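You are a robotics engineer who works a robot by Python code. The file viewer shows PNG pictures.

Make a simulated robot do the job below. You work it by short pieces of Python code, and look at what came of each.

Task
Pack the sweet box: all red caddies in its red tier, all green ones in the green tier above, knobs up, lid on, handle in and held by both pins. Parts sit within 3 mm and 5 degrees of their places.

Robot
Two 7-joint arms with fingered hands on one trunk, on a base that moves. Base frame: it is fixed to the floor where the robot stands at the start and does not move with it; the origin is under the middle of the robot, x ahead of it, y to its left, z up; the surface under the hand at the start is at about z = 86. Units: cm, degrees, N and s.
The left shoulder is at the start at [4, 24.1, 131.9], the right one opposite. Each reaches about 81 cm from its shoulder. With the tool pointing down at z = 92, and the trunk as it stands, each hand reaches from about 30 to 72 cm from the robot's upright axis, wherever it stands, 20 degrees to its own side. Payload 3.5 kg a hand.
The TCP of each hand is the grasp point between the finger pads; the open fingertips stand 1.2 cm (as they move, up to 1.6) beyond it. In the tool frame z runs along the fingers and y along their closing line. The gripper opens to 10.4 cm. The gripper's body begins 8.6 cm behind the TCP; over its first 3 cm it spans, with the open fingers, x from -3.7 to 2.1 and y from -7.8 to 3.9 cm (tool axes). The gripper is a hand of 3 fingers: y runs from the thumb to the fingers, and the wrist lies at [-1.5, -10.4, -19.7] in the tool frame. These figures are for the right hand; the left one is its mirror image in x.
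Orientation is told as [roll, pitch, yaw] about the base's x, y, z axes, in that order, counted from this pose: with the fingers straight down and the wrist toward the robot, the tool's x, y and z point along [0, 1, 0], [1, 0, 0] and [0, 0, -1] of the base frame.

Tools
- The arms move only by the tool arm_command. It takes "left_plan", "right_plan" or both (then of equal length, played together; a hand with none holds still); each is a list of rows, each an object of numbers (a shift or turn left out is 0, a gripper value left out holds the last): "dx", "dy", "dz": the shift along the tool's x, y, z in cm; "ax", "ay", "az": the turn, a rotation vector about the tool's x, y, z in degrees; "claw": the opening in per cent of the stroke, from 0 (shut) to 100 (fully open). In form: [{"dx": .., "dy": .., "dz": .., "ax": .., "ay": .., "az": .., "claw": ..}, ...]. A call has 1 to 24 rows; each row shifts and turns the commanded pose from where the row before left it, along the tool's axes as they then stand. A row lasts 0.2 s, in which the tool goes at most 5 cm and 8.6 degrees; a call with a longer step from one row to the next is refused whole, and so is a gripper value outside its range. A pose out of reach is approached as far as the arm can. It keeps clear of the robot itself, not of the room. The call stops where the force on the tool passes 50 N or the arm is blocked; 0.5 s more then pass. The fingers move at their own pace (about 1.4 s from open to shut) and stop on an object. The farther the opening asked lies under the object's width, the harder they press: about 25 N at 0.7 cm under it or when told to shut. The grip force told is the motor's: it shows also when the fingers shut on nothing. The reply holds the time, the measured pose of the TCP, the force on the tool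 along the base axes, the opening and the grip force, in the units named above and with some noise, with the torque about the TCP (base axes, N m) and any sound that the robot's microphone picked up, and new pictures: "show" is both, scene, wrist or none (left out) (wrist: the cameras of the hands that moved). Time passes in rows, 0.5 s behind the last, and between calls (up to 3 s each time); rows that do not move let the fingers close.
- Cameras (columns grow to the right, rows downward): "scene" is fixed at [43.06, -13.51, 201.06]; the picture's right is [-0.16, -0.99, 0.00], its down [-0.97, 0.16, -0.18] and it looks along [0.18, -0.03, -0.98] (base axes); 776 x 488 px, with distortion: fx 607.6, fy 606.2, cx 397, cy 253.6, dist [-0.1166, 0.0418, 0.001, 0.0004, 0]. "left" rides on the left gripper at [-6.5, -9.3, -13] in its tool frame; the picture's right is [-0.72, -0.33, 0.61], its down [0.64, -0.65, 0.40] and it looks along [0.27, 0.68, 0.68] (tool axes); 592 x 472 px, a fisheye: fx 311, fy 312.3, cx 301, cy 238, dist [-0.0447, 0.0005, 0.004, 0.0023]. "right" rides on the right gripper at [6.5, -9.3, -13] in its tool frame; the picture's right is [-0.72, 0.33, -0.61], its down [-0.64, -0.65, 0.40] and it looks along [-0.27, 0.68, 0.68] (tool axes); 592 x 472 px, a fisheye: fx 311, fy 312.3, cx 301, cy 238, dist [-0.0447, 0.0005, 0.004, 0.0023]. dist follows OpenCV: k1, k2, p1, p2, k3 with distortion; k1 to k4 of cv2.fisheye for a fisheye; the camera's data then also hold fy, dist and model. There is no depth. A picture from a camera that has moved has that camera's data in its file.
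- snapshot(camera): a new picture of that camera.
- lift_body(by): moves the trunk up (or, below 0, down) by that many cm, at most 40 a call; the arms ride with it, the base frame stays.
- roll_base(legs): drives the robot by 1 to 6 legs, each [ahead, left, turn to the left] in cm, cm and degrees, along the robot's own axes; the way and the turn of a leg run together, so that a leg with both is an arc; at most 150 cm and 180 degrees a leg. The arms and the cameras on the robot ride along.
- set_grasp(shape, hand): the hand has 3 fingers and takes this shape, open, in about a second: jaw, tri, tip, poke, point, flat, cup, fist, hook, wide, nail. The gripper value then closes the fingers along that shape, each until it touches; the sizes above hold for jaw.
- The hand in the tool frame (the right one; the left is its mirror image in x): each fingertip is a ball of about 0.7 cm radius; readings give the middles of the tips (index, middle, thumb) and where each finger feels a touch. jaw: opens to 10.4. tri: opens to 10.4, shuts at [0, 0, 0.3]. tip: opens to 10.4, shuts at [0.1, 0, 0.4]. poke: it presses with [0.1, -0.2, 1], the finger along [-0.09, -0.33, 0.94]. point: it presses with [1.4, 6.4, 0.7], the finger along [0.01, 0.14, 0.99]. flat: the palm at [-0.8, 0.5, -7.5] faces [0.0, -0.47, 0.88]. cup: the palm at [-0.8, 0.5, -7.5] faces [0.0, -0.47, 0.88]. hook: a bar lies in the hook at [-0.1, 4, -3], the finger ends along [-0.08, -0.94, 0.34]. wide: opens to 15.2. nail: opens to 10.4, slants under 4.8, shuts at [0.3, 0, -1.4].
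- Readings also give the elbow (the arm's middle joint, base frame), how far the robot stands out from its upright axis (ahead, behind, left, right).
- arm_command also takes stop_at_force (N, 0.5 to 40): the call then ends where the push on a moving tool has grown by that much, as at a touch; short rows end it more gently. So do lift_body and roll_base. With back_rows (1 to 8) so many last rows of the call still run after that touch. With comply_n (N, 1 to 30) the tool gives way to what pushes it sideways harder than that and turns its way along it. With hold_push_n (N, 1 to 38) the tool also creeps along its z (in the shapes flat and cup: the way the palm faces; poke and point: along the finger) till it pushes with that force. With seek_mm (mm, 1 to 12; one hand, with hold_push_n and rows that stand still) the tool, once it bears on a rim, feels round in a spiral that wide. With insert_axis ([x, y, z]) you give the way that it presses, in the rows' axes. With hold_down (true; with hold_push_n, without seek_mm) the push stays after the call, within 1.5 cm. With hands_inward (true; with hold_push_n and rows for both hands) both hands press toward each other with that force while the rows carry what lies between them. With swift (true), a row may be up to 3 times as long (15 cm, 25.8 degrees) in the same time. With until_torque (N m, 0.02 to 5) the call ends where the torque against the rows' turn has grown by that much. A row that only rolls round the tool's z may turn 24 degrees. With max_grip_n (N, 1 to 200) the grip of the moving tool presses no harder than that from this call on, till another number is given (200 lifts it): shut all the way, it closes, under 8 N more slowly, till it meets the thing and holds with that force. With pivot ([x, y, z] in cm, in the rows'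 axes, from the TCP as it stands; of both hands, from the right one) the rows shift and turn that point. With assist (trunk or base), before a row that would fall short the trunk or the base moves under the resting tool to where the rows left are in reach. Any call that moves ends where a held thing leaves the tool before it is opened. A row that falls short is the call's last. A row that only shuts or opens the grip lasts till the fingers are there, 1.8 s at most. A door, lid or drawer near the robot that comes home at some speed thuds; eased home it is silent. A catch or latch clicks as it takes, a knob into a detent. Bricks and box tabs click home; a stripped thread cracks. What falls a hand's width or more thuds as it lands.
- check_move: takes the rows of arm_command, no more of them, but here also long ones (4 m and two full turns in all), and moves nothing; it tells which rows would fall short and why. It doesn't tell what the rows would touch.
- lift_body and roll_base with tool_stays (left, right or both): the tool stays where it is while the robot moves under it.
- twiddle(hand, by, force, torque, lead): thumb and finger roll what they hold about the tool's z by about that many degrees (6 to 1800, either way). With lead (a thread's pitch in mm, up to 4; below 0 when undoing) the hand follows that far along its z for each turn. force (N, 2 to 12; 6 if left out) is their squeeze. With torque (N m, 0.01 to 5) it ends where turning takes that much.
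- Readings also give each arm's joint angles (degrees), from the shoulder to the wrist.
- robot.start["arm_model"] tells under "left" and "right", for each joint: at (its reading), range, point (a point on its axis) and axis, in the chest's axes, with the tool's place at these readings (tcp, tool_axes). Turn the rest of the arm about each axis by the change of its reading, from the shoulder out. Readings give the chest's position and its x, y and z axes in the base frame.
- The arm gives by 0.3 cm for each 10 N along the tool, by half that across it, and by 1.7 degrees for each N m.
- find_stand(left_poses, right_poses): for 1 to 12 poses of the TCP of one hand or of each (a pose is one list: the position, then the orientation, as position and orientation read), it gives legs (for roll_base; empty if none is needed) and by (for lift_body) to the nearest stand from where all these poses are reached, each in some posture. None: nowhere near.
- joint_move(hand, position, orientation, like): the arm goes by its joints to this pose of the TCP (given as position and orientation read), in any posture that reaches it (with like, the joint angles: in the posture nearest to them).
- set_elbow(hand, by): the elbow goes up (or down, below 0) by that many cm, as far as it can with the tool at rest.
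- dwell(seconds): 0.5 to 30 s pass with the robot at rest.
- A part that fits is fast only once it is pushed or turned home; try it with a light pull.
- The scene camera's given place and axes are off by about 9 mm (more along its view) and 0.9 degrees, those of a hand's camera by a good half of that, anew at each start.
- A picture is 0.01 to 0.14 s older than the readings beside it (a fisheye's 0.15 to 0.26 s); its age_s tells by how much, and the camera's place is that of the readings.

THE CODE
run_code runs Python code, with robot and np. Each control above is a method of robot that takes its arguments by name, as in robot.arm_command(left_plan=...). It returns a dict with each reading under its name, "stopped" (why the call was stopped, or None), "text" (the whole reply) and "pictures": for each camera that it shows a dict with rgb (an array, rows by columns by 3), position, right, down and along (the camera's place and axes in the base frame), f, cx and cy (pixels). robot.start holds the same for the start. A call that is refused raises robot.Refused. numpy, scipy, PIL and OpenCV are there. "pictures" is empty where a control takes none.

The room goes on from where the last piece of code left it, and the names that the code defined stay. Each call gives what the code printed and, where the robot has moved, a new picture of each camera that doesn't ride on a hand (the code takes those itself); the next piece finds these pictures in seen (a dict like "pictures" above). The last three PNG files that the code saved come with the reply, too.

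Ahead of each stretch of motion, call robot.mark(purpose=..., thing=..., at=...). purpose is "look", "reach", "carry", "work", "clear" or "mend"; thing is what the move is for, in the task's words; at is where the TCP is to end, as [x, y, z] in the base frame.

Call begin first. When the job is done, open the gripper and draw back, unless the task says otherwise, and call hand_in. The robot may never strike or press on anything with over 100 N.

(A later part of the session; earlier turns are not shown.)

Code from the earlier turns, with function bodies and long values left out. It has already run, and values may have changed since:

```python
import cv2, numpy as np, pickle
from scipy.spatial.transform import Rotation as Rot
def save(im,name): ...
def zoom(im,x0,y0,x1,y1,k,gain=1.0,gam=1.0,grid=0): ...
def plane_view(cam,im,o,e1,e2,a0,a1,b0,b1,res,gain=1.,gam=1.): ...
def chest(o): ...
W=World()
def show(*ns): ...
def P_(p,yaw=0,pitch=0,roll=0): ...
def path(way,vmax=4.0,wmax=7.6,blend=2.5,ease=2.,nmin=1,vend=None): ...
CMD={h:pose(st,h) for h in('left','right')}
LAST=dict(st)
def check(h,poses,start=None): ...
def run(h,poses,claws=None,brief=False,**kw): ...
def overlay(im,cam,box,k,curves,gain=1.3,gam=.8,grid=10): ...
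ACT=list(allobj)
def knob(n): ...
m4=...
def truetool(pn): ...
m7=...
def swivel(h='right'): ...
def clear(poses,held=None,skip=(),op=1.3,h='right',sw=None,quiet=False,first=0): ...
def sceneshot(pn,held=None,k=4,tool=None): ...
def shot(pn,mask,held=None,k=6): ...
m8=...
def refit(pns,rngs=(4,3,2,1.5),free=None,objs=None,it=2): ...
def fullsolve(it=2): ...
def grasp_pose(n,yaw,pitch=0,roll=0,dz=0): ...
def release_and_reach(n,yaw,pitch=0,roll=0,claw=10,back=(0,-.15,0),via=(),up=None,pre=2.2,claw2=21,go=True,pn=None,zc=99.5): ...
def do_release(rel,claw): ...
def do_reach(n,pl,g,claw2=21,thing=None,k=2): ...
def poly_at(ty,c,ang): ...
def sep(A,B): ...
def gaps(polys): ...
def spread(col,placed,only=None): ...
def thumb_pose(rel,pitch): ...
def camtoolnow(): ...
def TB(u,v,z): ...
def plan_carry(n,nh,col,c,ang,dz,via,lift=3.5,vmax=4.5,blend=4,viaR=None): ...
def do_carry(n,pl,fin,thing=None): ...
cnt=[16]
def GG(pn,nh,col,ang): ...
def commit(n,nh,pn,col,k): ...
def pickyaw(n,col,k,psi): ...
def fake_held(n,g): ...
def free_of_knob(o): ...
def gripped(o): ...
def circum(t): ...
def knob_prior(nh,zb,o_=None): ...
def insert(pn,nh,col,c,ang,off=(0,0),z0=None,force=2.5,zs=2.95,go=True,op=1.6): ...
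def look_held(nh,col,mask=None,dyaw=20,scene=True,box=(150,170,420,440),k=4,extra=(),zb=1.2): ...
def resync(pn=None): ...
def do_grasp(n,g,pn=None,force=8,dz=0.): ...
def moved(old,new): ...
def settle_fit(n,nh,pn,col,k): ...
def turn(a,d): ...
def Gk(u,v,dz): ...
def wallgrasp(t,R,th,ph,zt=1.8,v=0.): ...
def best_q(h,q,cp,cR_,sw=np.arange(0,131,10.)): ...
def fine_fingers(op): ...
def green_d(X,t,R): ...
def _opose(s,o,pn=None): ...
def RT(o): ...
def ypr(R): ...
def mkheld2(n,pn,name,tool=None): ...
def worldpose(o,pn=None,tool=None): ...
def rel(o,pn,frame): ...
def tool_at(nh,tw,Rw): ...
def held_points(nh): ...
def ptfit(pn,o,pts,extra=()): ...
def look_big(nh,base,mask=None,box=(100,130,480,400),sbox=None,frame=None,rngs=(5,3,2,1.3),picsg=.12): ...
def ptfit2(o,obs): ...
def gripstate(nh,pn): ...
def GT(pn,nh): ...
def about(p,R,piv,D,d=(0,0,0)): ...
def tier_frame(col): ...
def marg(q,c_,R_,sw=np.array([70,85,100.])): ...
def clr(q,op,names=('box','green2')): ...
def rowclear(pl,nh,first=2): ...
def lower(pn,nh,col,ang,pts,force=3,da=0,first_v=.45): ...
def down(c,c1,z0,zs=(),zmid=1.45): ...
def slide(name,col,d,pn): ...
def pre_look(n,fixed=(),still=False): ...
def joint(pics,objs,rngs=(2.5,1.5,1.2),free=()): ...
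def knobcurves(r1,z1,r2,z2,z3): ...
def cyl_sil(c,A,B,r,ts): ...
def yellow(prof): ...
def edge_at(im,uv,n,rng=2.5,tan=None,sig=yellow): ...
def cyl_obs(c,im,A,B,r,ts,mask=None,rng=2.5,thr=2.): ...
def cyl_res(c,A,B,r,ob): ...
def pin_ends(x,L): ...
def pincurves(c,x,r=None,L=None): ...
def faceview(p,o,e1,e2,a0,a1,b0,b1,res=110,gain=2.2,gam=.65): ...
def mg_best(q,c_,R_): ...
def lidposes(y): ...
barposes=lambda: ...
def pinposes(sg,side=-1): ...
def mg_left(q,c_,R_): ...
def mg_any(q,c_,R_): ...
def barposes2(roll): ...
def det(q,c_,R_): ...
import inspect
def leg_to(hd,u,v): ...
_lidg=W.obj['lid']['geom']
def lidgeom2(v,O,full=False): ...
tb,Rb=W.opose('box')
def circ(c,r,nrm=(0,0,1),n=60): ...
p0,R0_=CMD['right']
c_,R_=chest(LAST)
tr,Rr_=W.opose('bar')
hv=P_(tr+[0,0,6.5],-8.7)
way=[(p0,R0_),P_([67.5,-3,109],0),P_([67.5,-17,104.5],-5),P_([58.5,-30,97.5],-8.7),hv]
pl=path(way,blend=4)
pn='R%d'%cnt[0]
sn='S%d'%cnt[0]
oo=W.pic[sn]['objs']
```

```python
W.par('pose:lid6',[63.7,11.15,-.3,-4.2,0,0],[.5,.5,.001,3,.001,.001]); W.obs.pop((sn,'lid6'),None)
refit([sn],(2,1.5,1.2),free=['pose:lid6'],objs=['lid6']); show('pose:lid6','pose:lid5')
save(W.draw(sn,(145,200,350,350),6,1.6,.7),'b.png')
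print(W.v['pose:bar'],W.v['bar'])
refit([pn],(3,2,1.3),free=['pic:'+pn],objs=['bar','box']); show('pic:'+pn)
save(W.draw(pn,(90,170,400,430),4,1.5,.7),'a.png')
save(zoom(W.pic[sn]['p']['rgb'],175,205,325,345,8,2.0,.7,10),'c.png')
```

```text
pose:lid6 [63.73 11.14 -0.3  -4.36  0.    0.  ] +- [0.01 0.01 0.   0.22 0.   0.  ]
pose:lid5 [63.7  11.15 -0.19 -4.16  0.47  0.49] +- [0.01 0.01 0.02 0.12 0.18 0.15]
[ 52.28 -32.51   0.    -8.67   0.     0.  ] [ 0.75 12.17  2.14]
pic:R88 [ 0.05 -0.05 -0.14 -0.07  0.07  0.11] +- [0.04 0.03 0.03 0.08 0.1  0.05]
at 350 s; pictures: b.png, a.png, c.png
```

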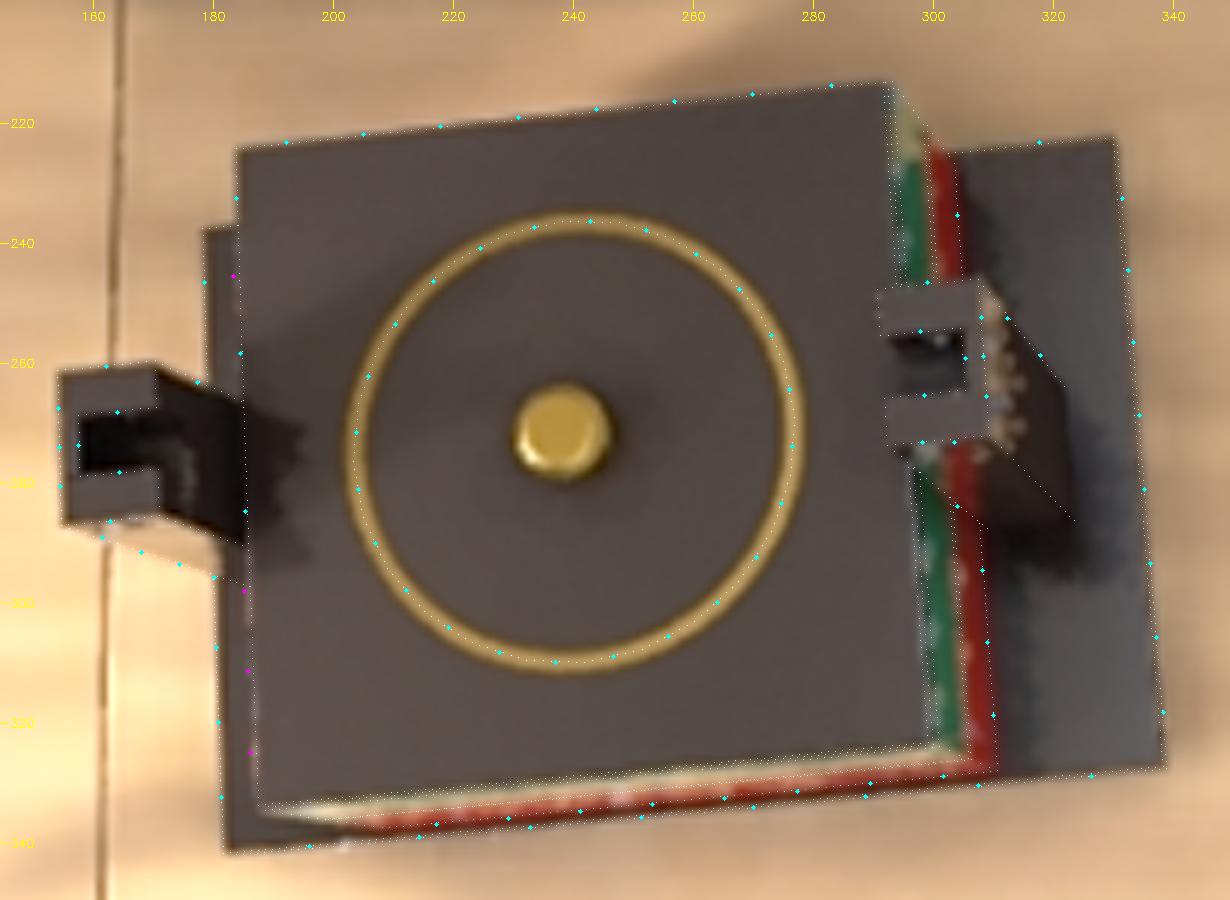

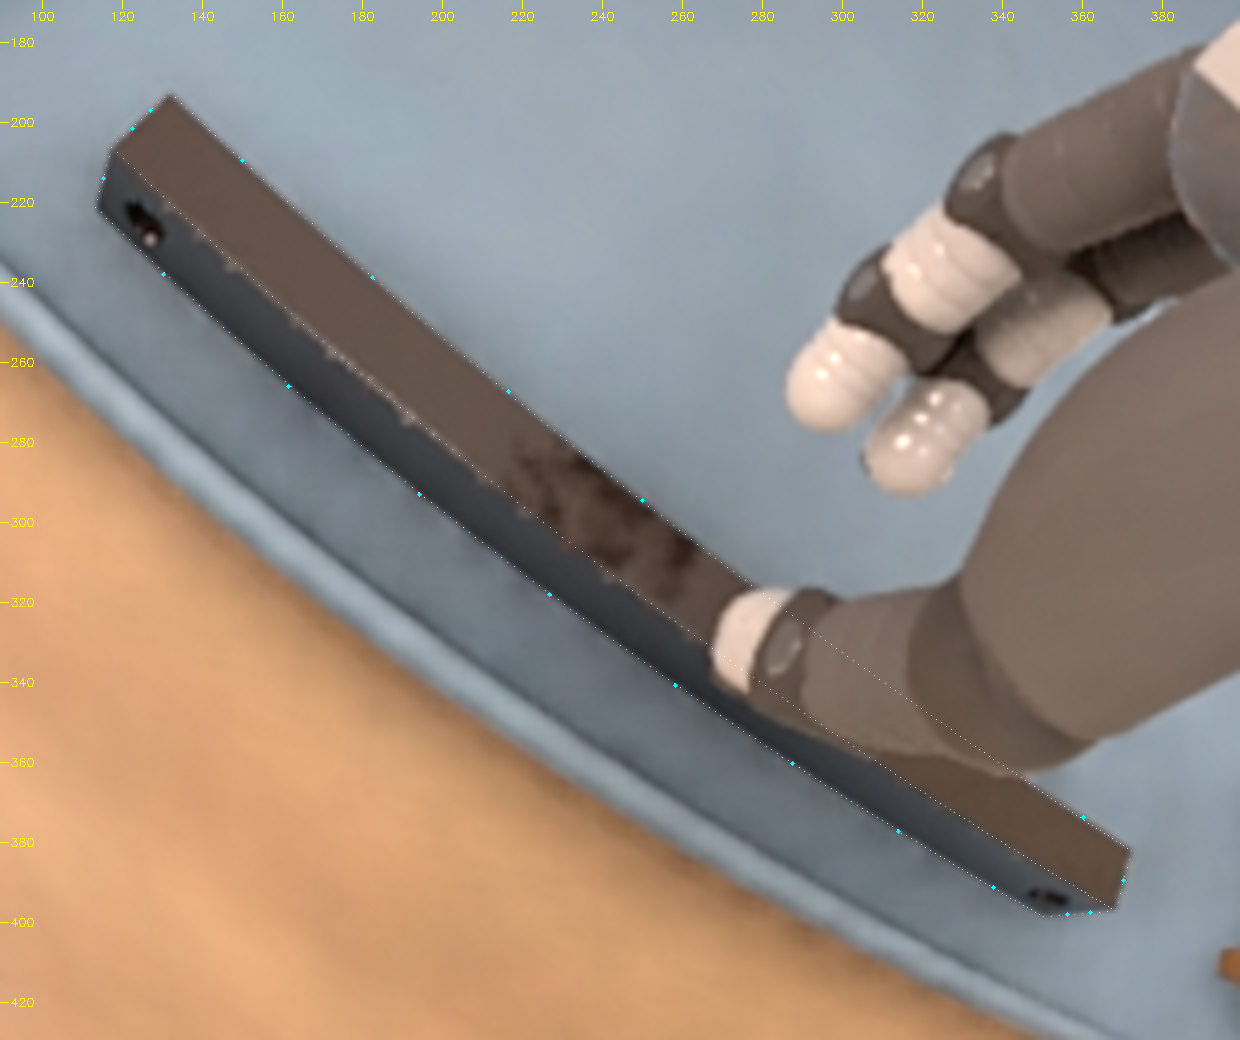

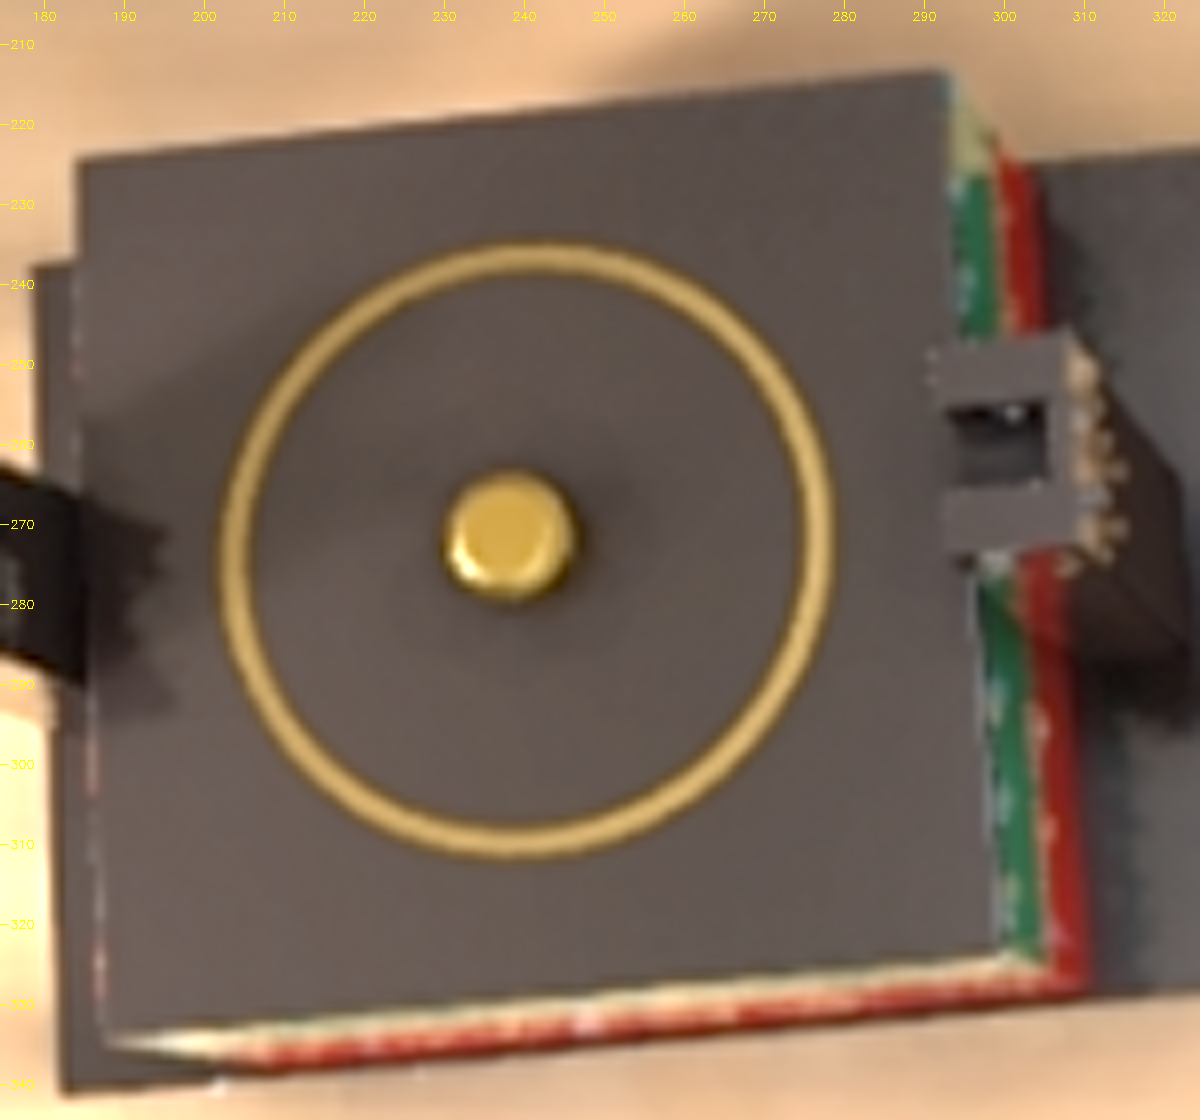

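```python
W.obj['bar']['fine']=True
print(sorted({k[0] for k in W.obs if k[1]=='bar'}))
for rng in (2,1.5,1.2):
    for p_ in (pn,sn): W.measure(p_,['bar'],rng=rng)
    m=W.solve(['pose:bar','bar','pic:'+pn],it=2,keys=[k for k in W.obs if k[1]=='bar' or k[0]==pn])
show('pose:bar','bar','pic:'+pn)
tr,Rr_=W.opose('bar'); cam=W.cam(pn); im=W.pic[pn]['p']['rgb']
print([a_ for a_ in dir(cam) if not a_.startswith('_')]); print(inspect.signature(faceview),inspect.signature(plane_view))
hw,hl,hh=W.v['bar']
cv=[(tr+circ([-hw,s*11.1,hh/2],.475,(1,0,0),60)@Rr_.T,(0,255,0)) for s in(1,-1)]
save(overlay(im,cam,(105,185,150,245),14,cv,2.5,.6,5),'a.png'); save(overlay(im,cam,(335,372,380,405),18,cv,2.5,.6,5),'b.png')
cv=[(tr+np.c_[np.full(200,-u_),np.linspace(-12,12,200),np.full(200,z_)]@Rr_.T,c) for u_,z_,c in((3,0,(255,0,0)),(3,.8,(0,255,0)),(3.6,.8,(255,255,0)))]
save(overlay(im,cam,(150,270,330,420),6,cv,1.3,.8,10),'c.png')
```

```text
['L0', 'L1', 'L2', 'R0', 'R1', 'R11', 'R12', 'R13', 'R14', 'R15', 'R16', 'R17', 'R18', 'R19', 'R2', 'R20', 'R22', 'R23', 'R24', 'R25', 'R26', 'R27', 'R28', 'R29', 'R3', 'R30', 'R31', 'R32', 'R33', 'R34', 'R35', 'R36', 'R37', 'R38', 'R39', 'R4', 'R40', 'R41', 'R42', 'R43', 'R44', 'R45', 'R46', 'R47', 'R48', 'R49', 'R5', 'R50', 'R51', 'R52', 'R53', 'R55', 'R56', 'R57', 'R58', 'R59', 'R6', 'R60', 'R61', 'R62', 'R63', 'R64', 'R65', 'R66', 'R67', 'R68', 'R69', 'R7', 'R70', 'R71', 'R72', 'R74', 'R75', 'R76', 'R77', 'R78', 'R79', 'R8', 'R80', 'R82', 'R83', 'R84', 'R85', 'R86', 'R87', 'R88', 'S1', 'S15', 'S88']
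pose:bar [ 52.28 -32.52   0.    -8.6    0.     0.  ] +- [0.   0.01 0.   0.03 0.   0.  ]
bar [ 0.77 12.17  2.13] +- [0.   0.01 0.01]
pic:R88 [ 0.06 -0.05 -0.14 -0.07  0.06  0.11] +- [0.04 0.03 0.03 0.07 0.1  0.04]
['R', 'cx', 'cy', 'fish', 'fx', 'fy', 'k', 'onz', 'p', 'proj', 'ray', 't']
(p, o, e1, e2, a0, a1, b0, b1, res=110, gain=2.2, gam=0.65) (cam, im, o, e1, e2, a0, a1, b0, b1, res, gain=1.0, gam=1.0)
at 350 s; pictures: a.png, b.png, c.png
```

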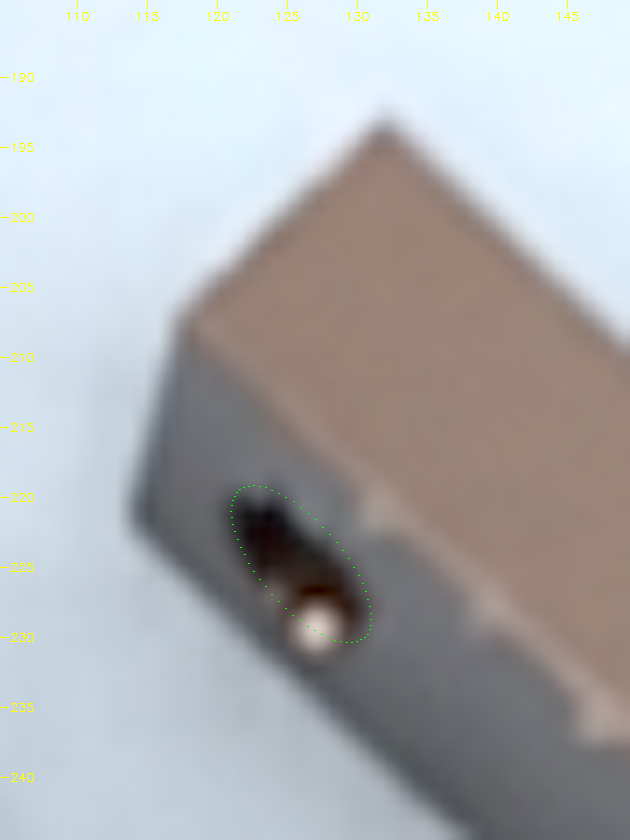

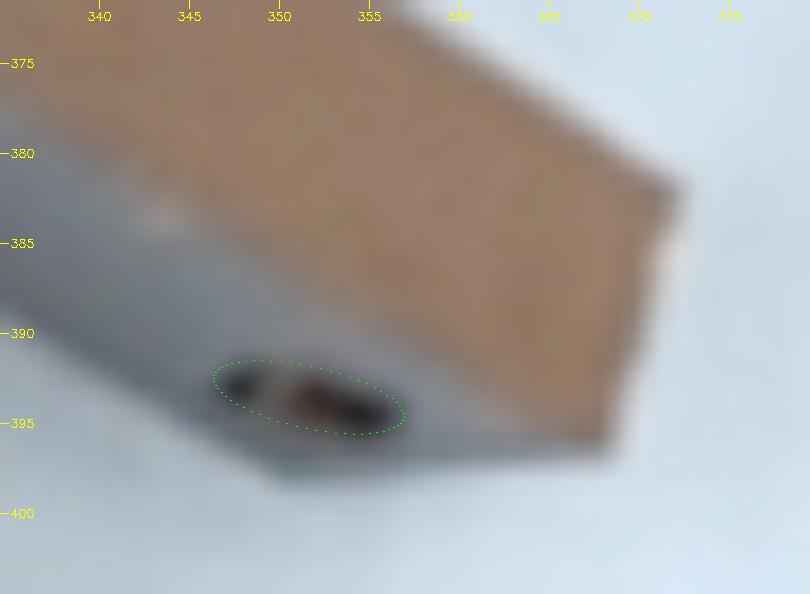

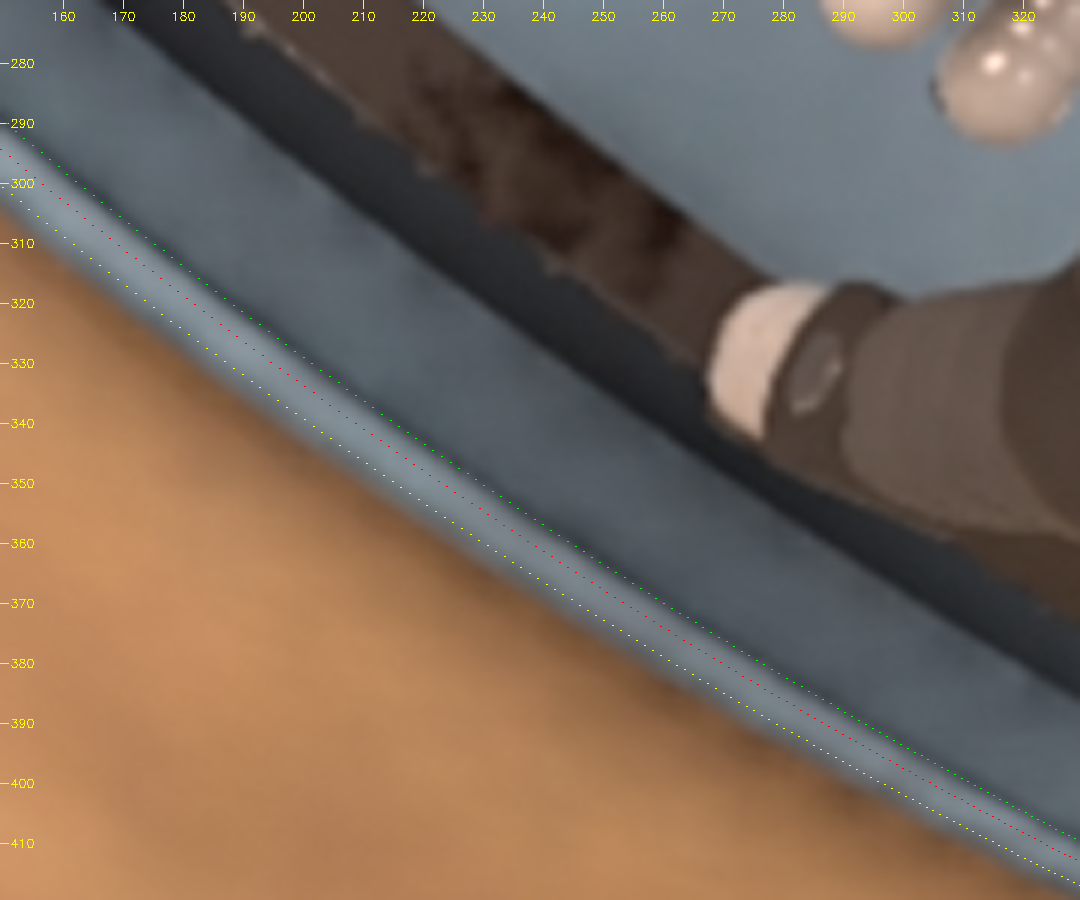

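```python
resync(pn); p0,R0_=CMD['right']
tp,tR=truetool(pn); Rg=P_([0,0,0],ypr(Rr_)[0])[1]; D=R0_@tR.T
tgt=tr+[0,0,1.65]+(p0-tp); Rg=D@Rg; print(p0-tp,np.degrees(Rot.from_matrix(D).as_rotvec()))
d=p0[2]-tgt[2]
pl=[(tgt+[0,0,d*f],Rg) for f in(.65,.3,.08,0)]
ck=check('right',pl)
if 'every row' in ck['text']:
    robot.mark(purpose='reach',thing='handle',at=[float(x) for x in tgt])
    o=run('right',pl+[pl[-1]],[24,24,24,24,24])
    cnt[0]+=1; pn='R%d'%cnt[0]; shot(pn,m4); W.sg['pic:'+pn][:]=[.2,.2,.2,.12,.12,.12]
    refit([pn],(4,3,2,1.3),free=['pic:'+pn],objs=['bar']); show('pic:'+pn); tp,tR=truetool(pn); print(Rr_.T@(tp-tr))
    save(W.draw(pn,(60,120,460,420),3,1.5,.7),'a.png')
```

```text
resync [ 0.05  0.05 -0.17]
[ 0.05 -0.05 -0.1 ] [ 0.01 -0.03  0.15]
check: every row is in reach
right t 351.9 pos [ 52.05 -32.35  88.21] ori [0.1, 0.2, -8.4] err [-0.28  0.22 -0.05] [0.11 0.21 0.05] F [-0.2, -0.2, 0.3] T [-0.03, 0.01, 0.0] open 2.45 grip 0.1
   q [98.8, 138.2, -113.8, 126.0, 59.8, -36.9, 25.3] elbow [15.32, -32.95, 117.4] tips [[0.98, 2.02, 0.44], [-0.92, 2.0, 0.39], [-0.02, -2.0, 0.35]]
    right joints allow a turn about the tool's z of : [130.0, -10.0]
pic:R89 [-0.05 -0.11 -0.06 -0.03  0.01  0.11] +- [0.05 0.04 0.02 0.11 0.11 0.05]
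[-0.11  0.15  1.63]
at 352 s; pictures: scene, a.png
```

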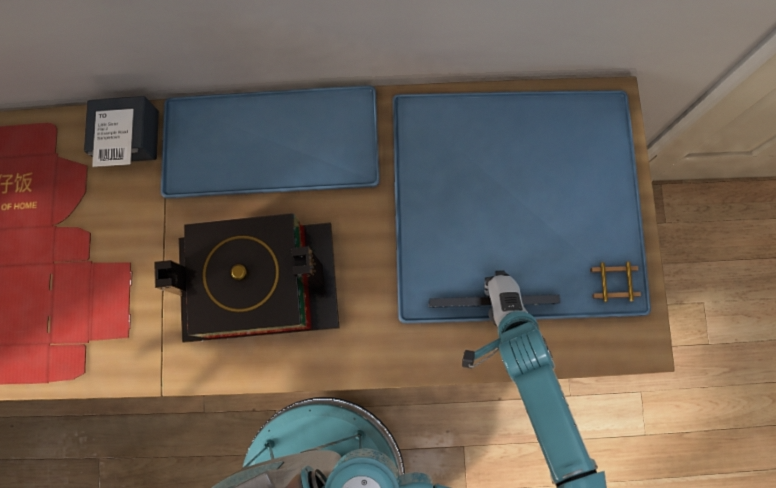

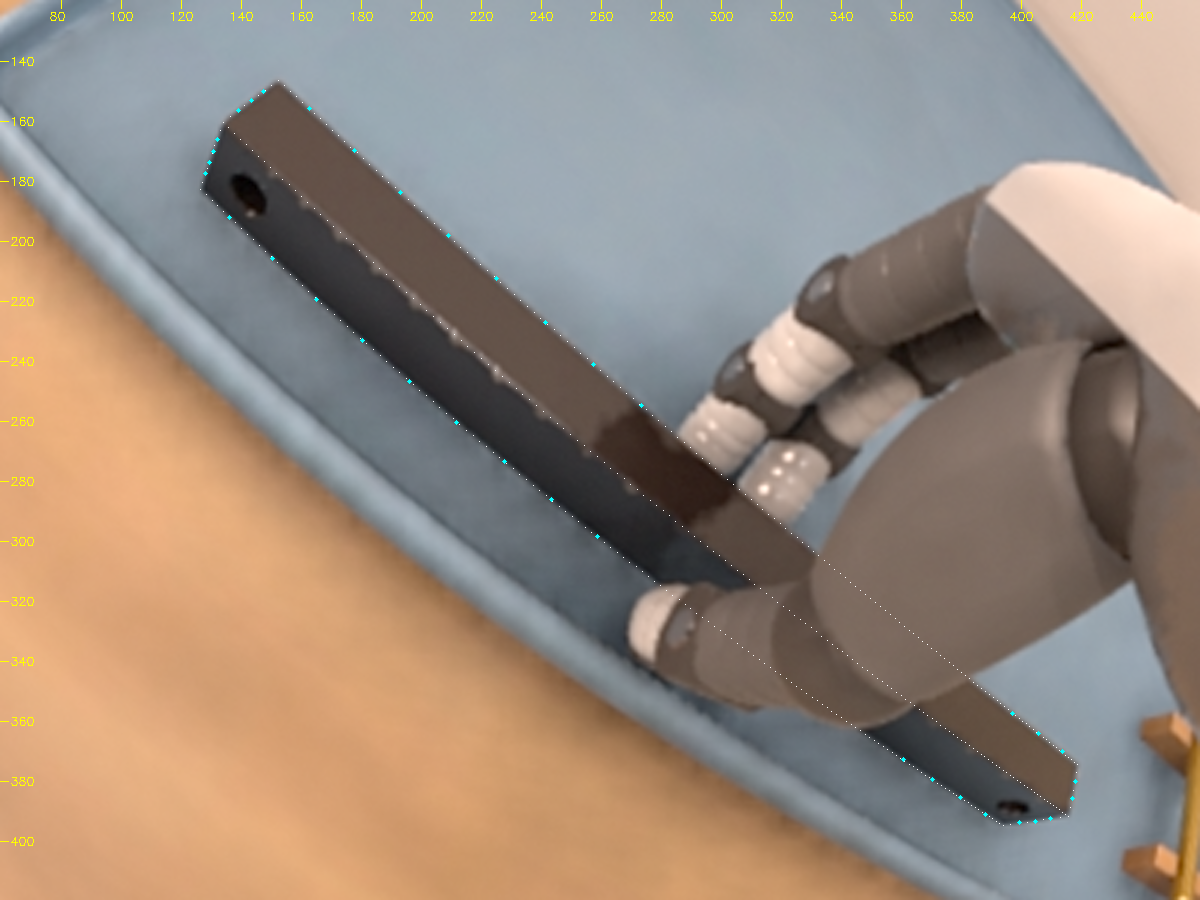

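```python
p0,R0_=CMD['right']; q=(p0+Rr_@[.1,-.13,0],R0_)
o=run('right',[q,q],[0,0],max_grip_n=10); print(gripped(o))
o=robot.dwell(seconds=.5) if not gripped(o) else o
cnt[0]+=1; pn='R%d'%cnt[0]; shot(pn,m7|m8); W.sg['pic:'+pn][:]=[.1,.1,.1,.12,.12,.12]
W.obj['bar2']=dict(W.obj['bar']); W.par('pose:bar2',W.v['pose:bar'],[.5,.5,.2,3,2,3]); W.pic[pn]['objs']=[x if x!='bar' else 'bar2' for x in ACT]
refit([pn],(4,3,2,1.3),free=['pose:bar2'],objs=['bar2']); show('pose:bar2')
save(W.draw(pn,(60,120,460,420),3,1.5,.7),'a.png')
```

```text
right t 352.7 pos [ 52.33 -32.65  88.23] ori [0.1, 0.2, -8.3] err [-0.08  0.06 -0.03] [0.11 0.21 0.15] F [0.5, -1.2, 0.7] T [-0.04, 0.0, 0.0] open 1.04 grip 5.7
   q [98.7, 138.0, -113.6, 125.6, 60.2, -36.7, 25.0] elbow [15.26, -33.15, 117.17] tips [[0.89, 1.25, 0.51], [-0.92, 1.39, 0.37], [0.03, -1.47, 0.36]]
    right_touch : [[0.83, 0.63, 0.51], [-0.9, 0.69, 0.39], [0.05, -0.95, 0.37]]
    right joints allow a turn about the tool's z of : [130.0, -10.0]
True
pose:bar2 [ 52.34 -32.61   0.03  -8.42   0.14  -0.09] +- [0.03 0.04 0.05 0.27 0.3  0.97]
at 353 s; pictures: scene, a.png
```

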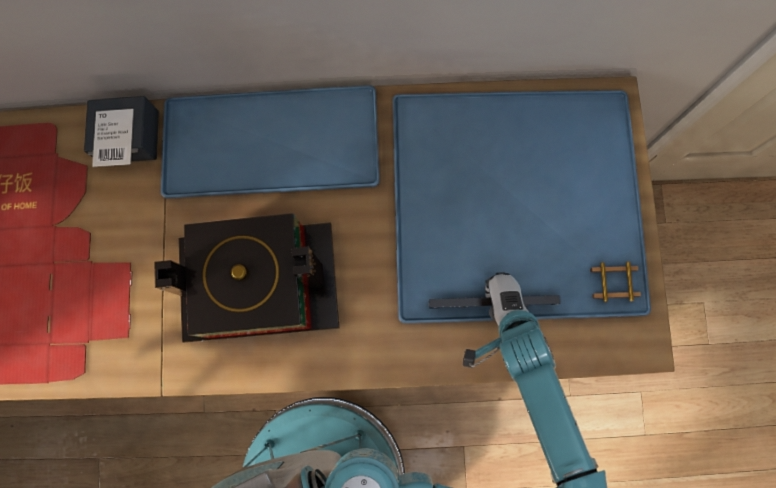

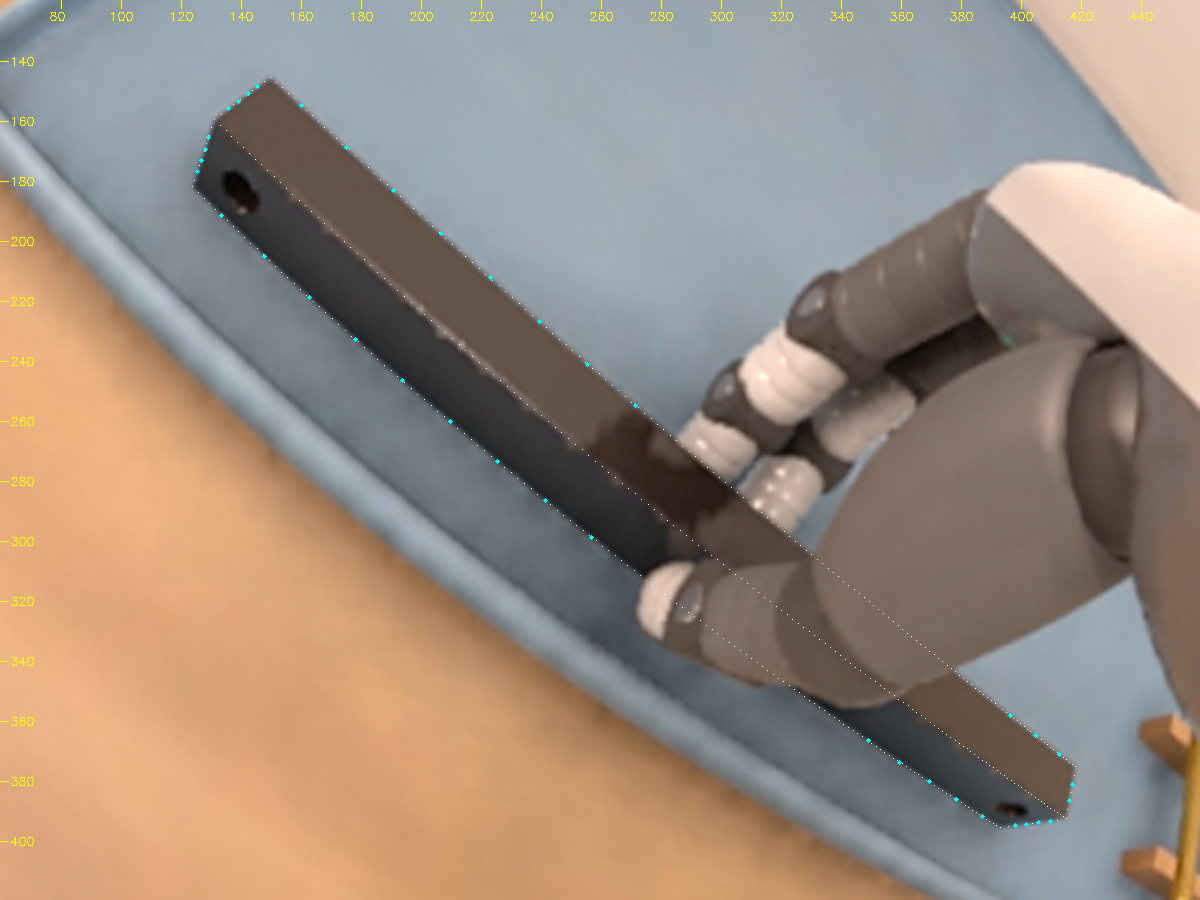

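```python
nh=mkheld2('bar2',pn,'barh'); ACT.remove('bar')
resync(pn); p0,R0_=CMD['right']
FB=(TB(0,0,105.04),Rb)
hov=tool_at(nh,TB(0,0,105.9),Rb); fin=tool_at(nh,TB(0,0,102.8),Rb); print(hov[0],fin[0])
way=[(p0,R0_),(p0+[.3,0,4],R0_),P_([58.5,-30.5,99],-8),P_([67.5,-20,108.3],-6),P_([68,-5,109.3],-4.4),(hov[0]+[1.2,-3,1],hov[1]),hov]
pl=path(way,vmax=3.8,blend=3.5,ease=1.2); print(len(pl))
c_,R_=chest(LAST)
print([tuple(q[0].round(1).tolist()) for q in pl]); print([int(mg_any(q,c_,R_)) for q in pl])
ck=check('right',pl); clear(pl,nh,op=1.2,first=1); rowclear(pl,nh,1)
```

```text
resync [-0.06  0.11  0.03]
[ 63.79  11.07 107.48] [ 63.79  11.07 104.38]
18
[(52.5, -32.6, 89.8), (53.6, -32.3, 93.2), (55.8, -31.5, 95.9), (58.1, -30.4, 98.5), (60.2, -28.5, 100.8), (62.2, -26.2, 102.8), (64.1, -23.9, 104.8), (66.1, -21.6, 106.8), (67.4, -18.7, 108.3), (67.7, -15.1, 108.6), (67.8, -11.5, 108.9), (67.9, -7.9, 109.1), (67.7, -4.3, 109.2), (67.0, -0.7, 109.0), (66.2, 2.8, 108.8), (65.4, 6.3, 108.6), (64.3, 9.7, 107.9), (63.8, 11.1, 107.5)]
[17, 16, 16, 16, 16, 16, 17, 19, 20, 18, 16, 15, 15, 14, 13, 14, 15, 15]
check: every row is in reach
clear {'tips': (2.89, 'box12', 13), 'hand': (6.08, 'box12', 13), 'held': (0.86, 'box7', 17), 'arm': (19.15, 'box13', 17)} swivel 102.0 min joint margin 10
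[(4.87, 'table'), (7.63, 'table'), (10.24, 'table'), (12.46, 'table'), (12.38, 'box13'), (9.97, 'box12'), (7.84, 'box12'), (5.79, 'box13'), (3.87, 'box13'), (3.69, 'box12'), (3.65, 'box13'), (3.39, 'box12'), (2.69, 'box12'), (2.19, 'box12'), (1.94, 'box13'), (1.28, 'box13'), (0.86, 'box7')]
at 353 s; pictures: scene
```

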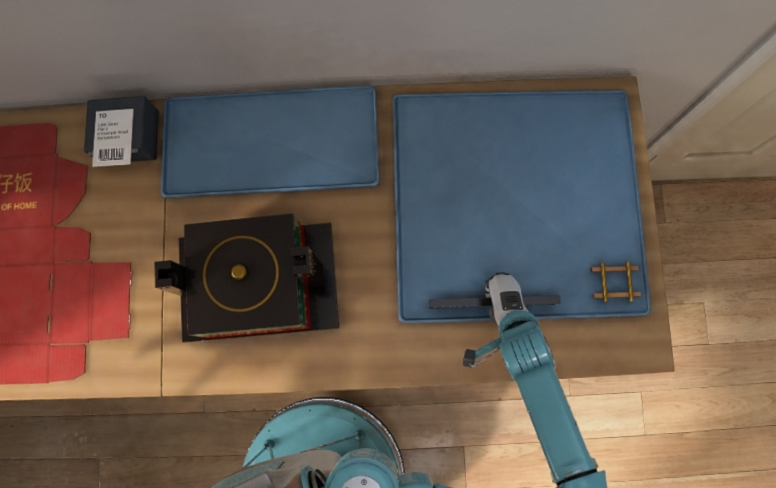

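```python
hov=tool_at(nh,TB(0,0,106.2),Rb)
way=[(p0,R0_),(p0+[.3,0,4],R0_),P_([58.5,-30.5,99],-8),P_([67.5,-20,108.3],-6),P_([68,-5,109.5],-4.4),(hov[0]+[1.2,-3,1],hov[1]),hov]
pl=[(p0+[0,0,.5],R0_)]+path(way,vmax=3.8,blend=3.5,ease=1.2); print(len(pl))
ck=check('right',pl)
if 'every row' in ck['text']:
    robot.mark(purpose='carry',thing='handle',at=[float(x) for x in fin[0]])
    o=run('right',pl+[pl[-1]]*3)
    pn,nh=look_big(nh,'bar',box=(60,80,480,472),sbox=(130,190,360,370),frame=FB)
```

```text
19
check: every row is in reach
right t 357.2 pos [ 63.86  10.94 107.88] ori [0.0, -0.3, -4.5] err [ 0.07 -0.13  0.1 ] [-0.07 -0.53 -0.14] F [0.4, -0.2, -0.9] T [-0.02, 0.02, 0.04] open 1.13 grip 10.1
   q [111.1, 44.4, -84.9, 127.9, 69.2, -104.0, 99.9] elbow [56.15, -17.26, 124.2] tips [[0.93, 1.2, 0.46], [-0.94, 1.35, 0.38], [-0.02, -1.37, 0.3]]
    left_mean force : [0.24, 0.15, -0.19]
    right_mean force : [0.15, 0.02, -0.38]
    right_touch : [[0.92, 0.66, 0.44], [-0.95, 0.87, 0.2], [-0.01, -0.85, 0.29]]
    right joints allow a turn about the tool's z of : [110.0, -250.0]
pic:R91 [-0.15 -0.07  0.21  0.05  0.01 -0.04] +- [0.03 0.03 0.02 0.06 0.06 0.04]
pose:barh91 [-0.42 -0.44 -0.99  4.14  2.66  1.64] +- [0.02 0.02 0.04 0.17 0.3  0.93]
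rel (array([-0.23, -0.4 ,  1.75]), np.float64(4.01), array([2.7 , 1.11]))
at 357 s; pictures: scene, a.png, b.png
```

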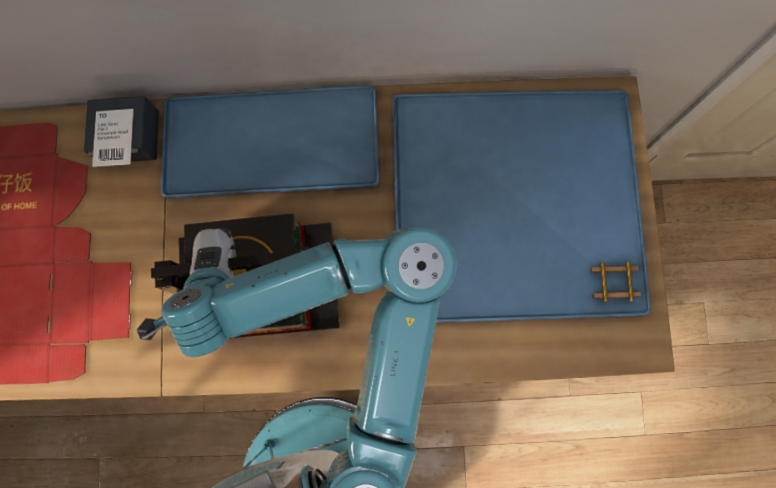

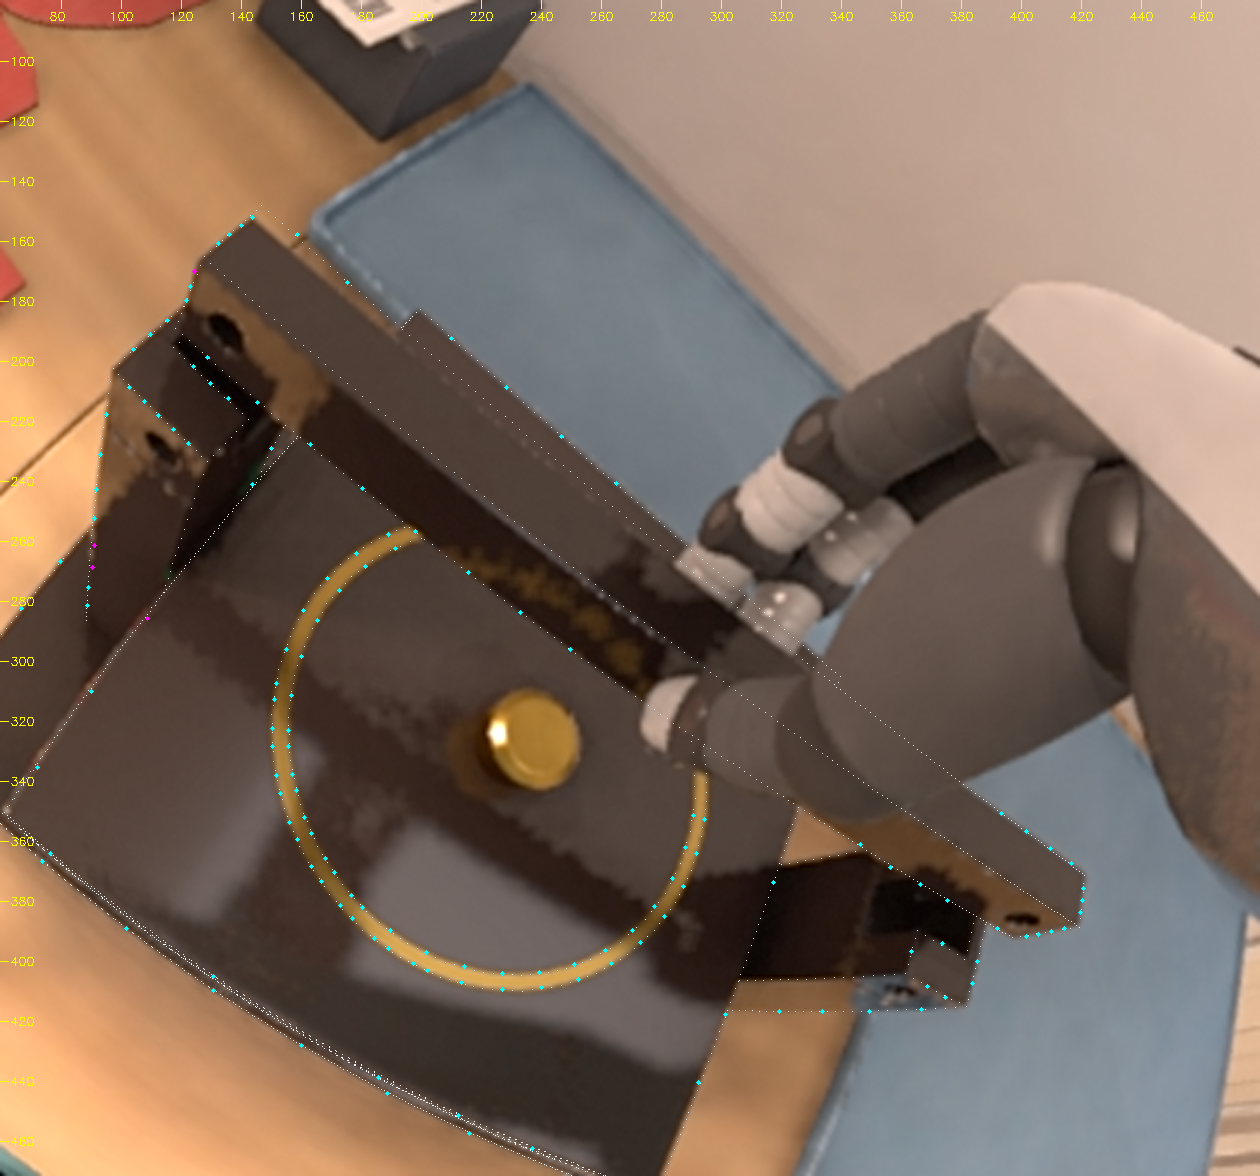

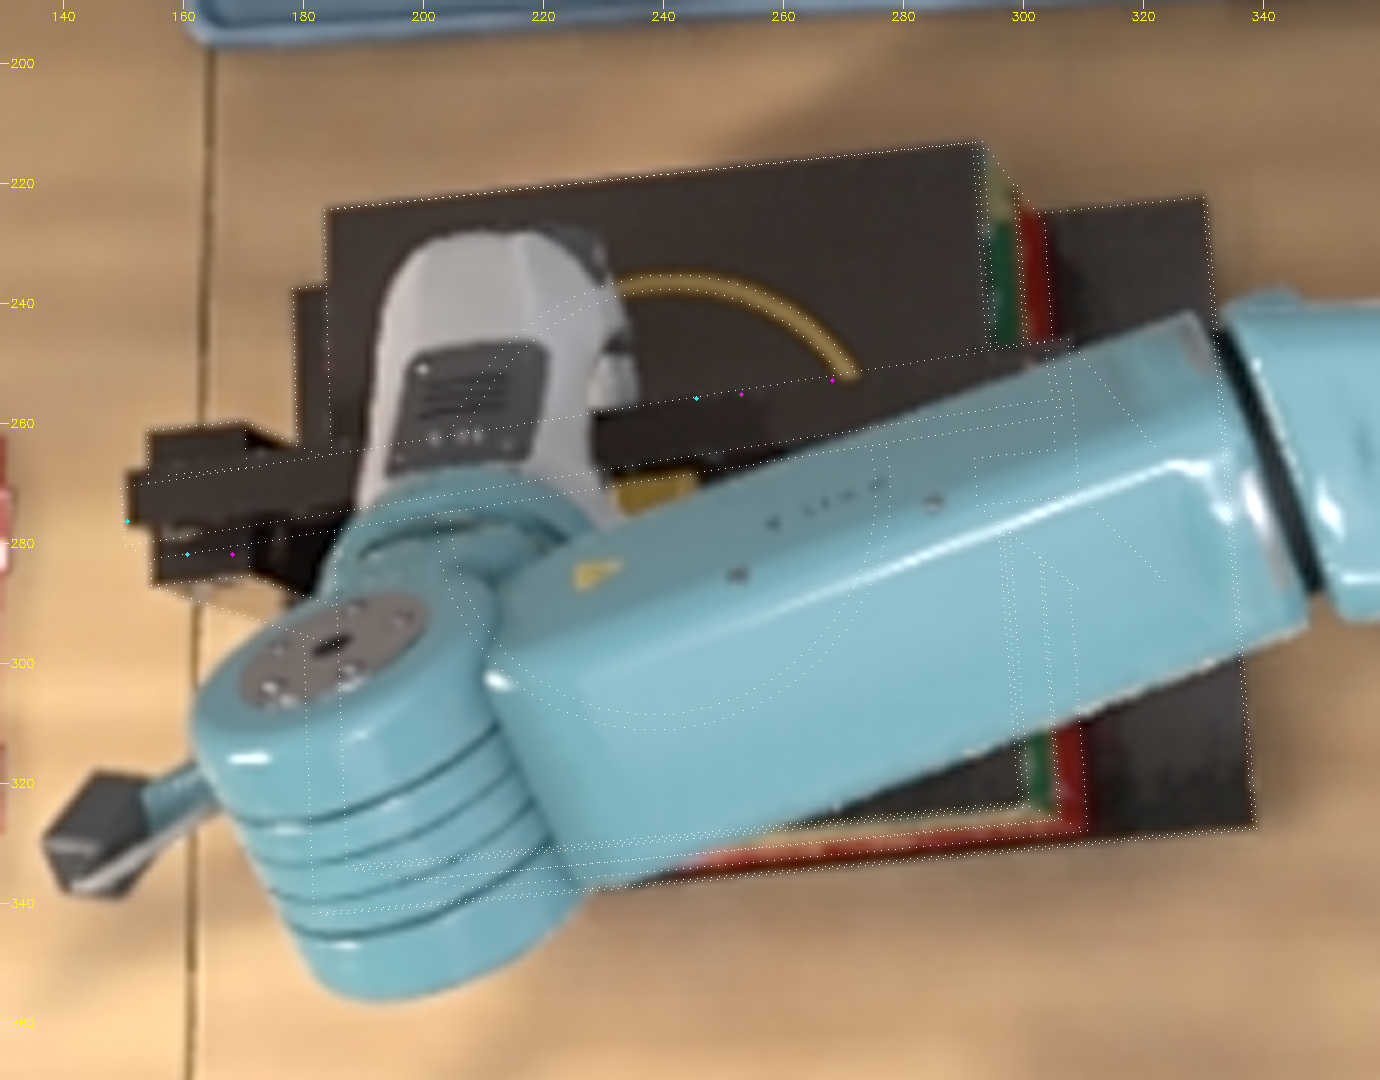

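```python
sn='S%d'%cnt[0]
im=W.pic[pn]['p']['rgb']
save(zoom(im,90,140,180,250,10,2.2,.65,10),'a.png'); save(zoom(im,335,345,435,425,11,2.2,.65,10),'b.png'); save(zoom(W.pic[sn]['p']['rgb'],145,245,285,295,9,2.5,.65,10),'c.png')
```

```text
at 357 s; pictures: a.png, b.png, c.png
```

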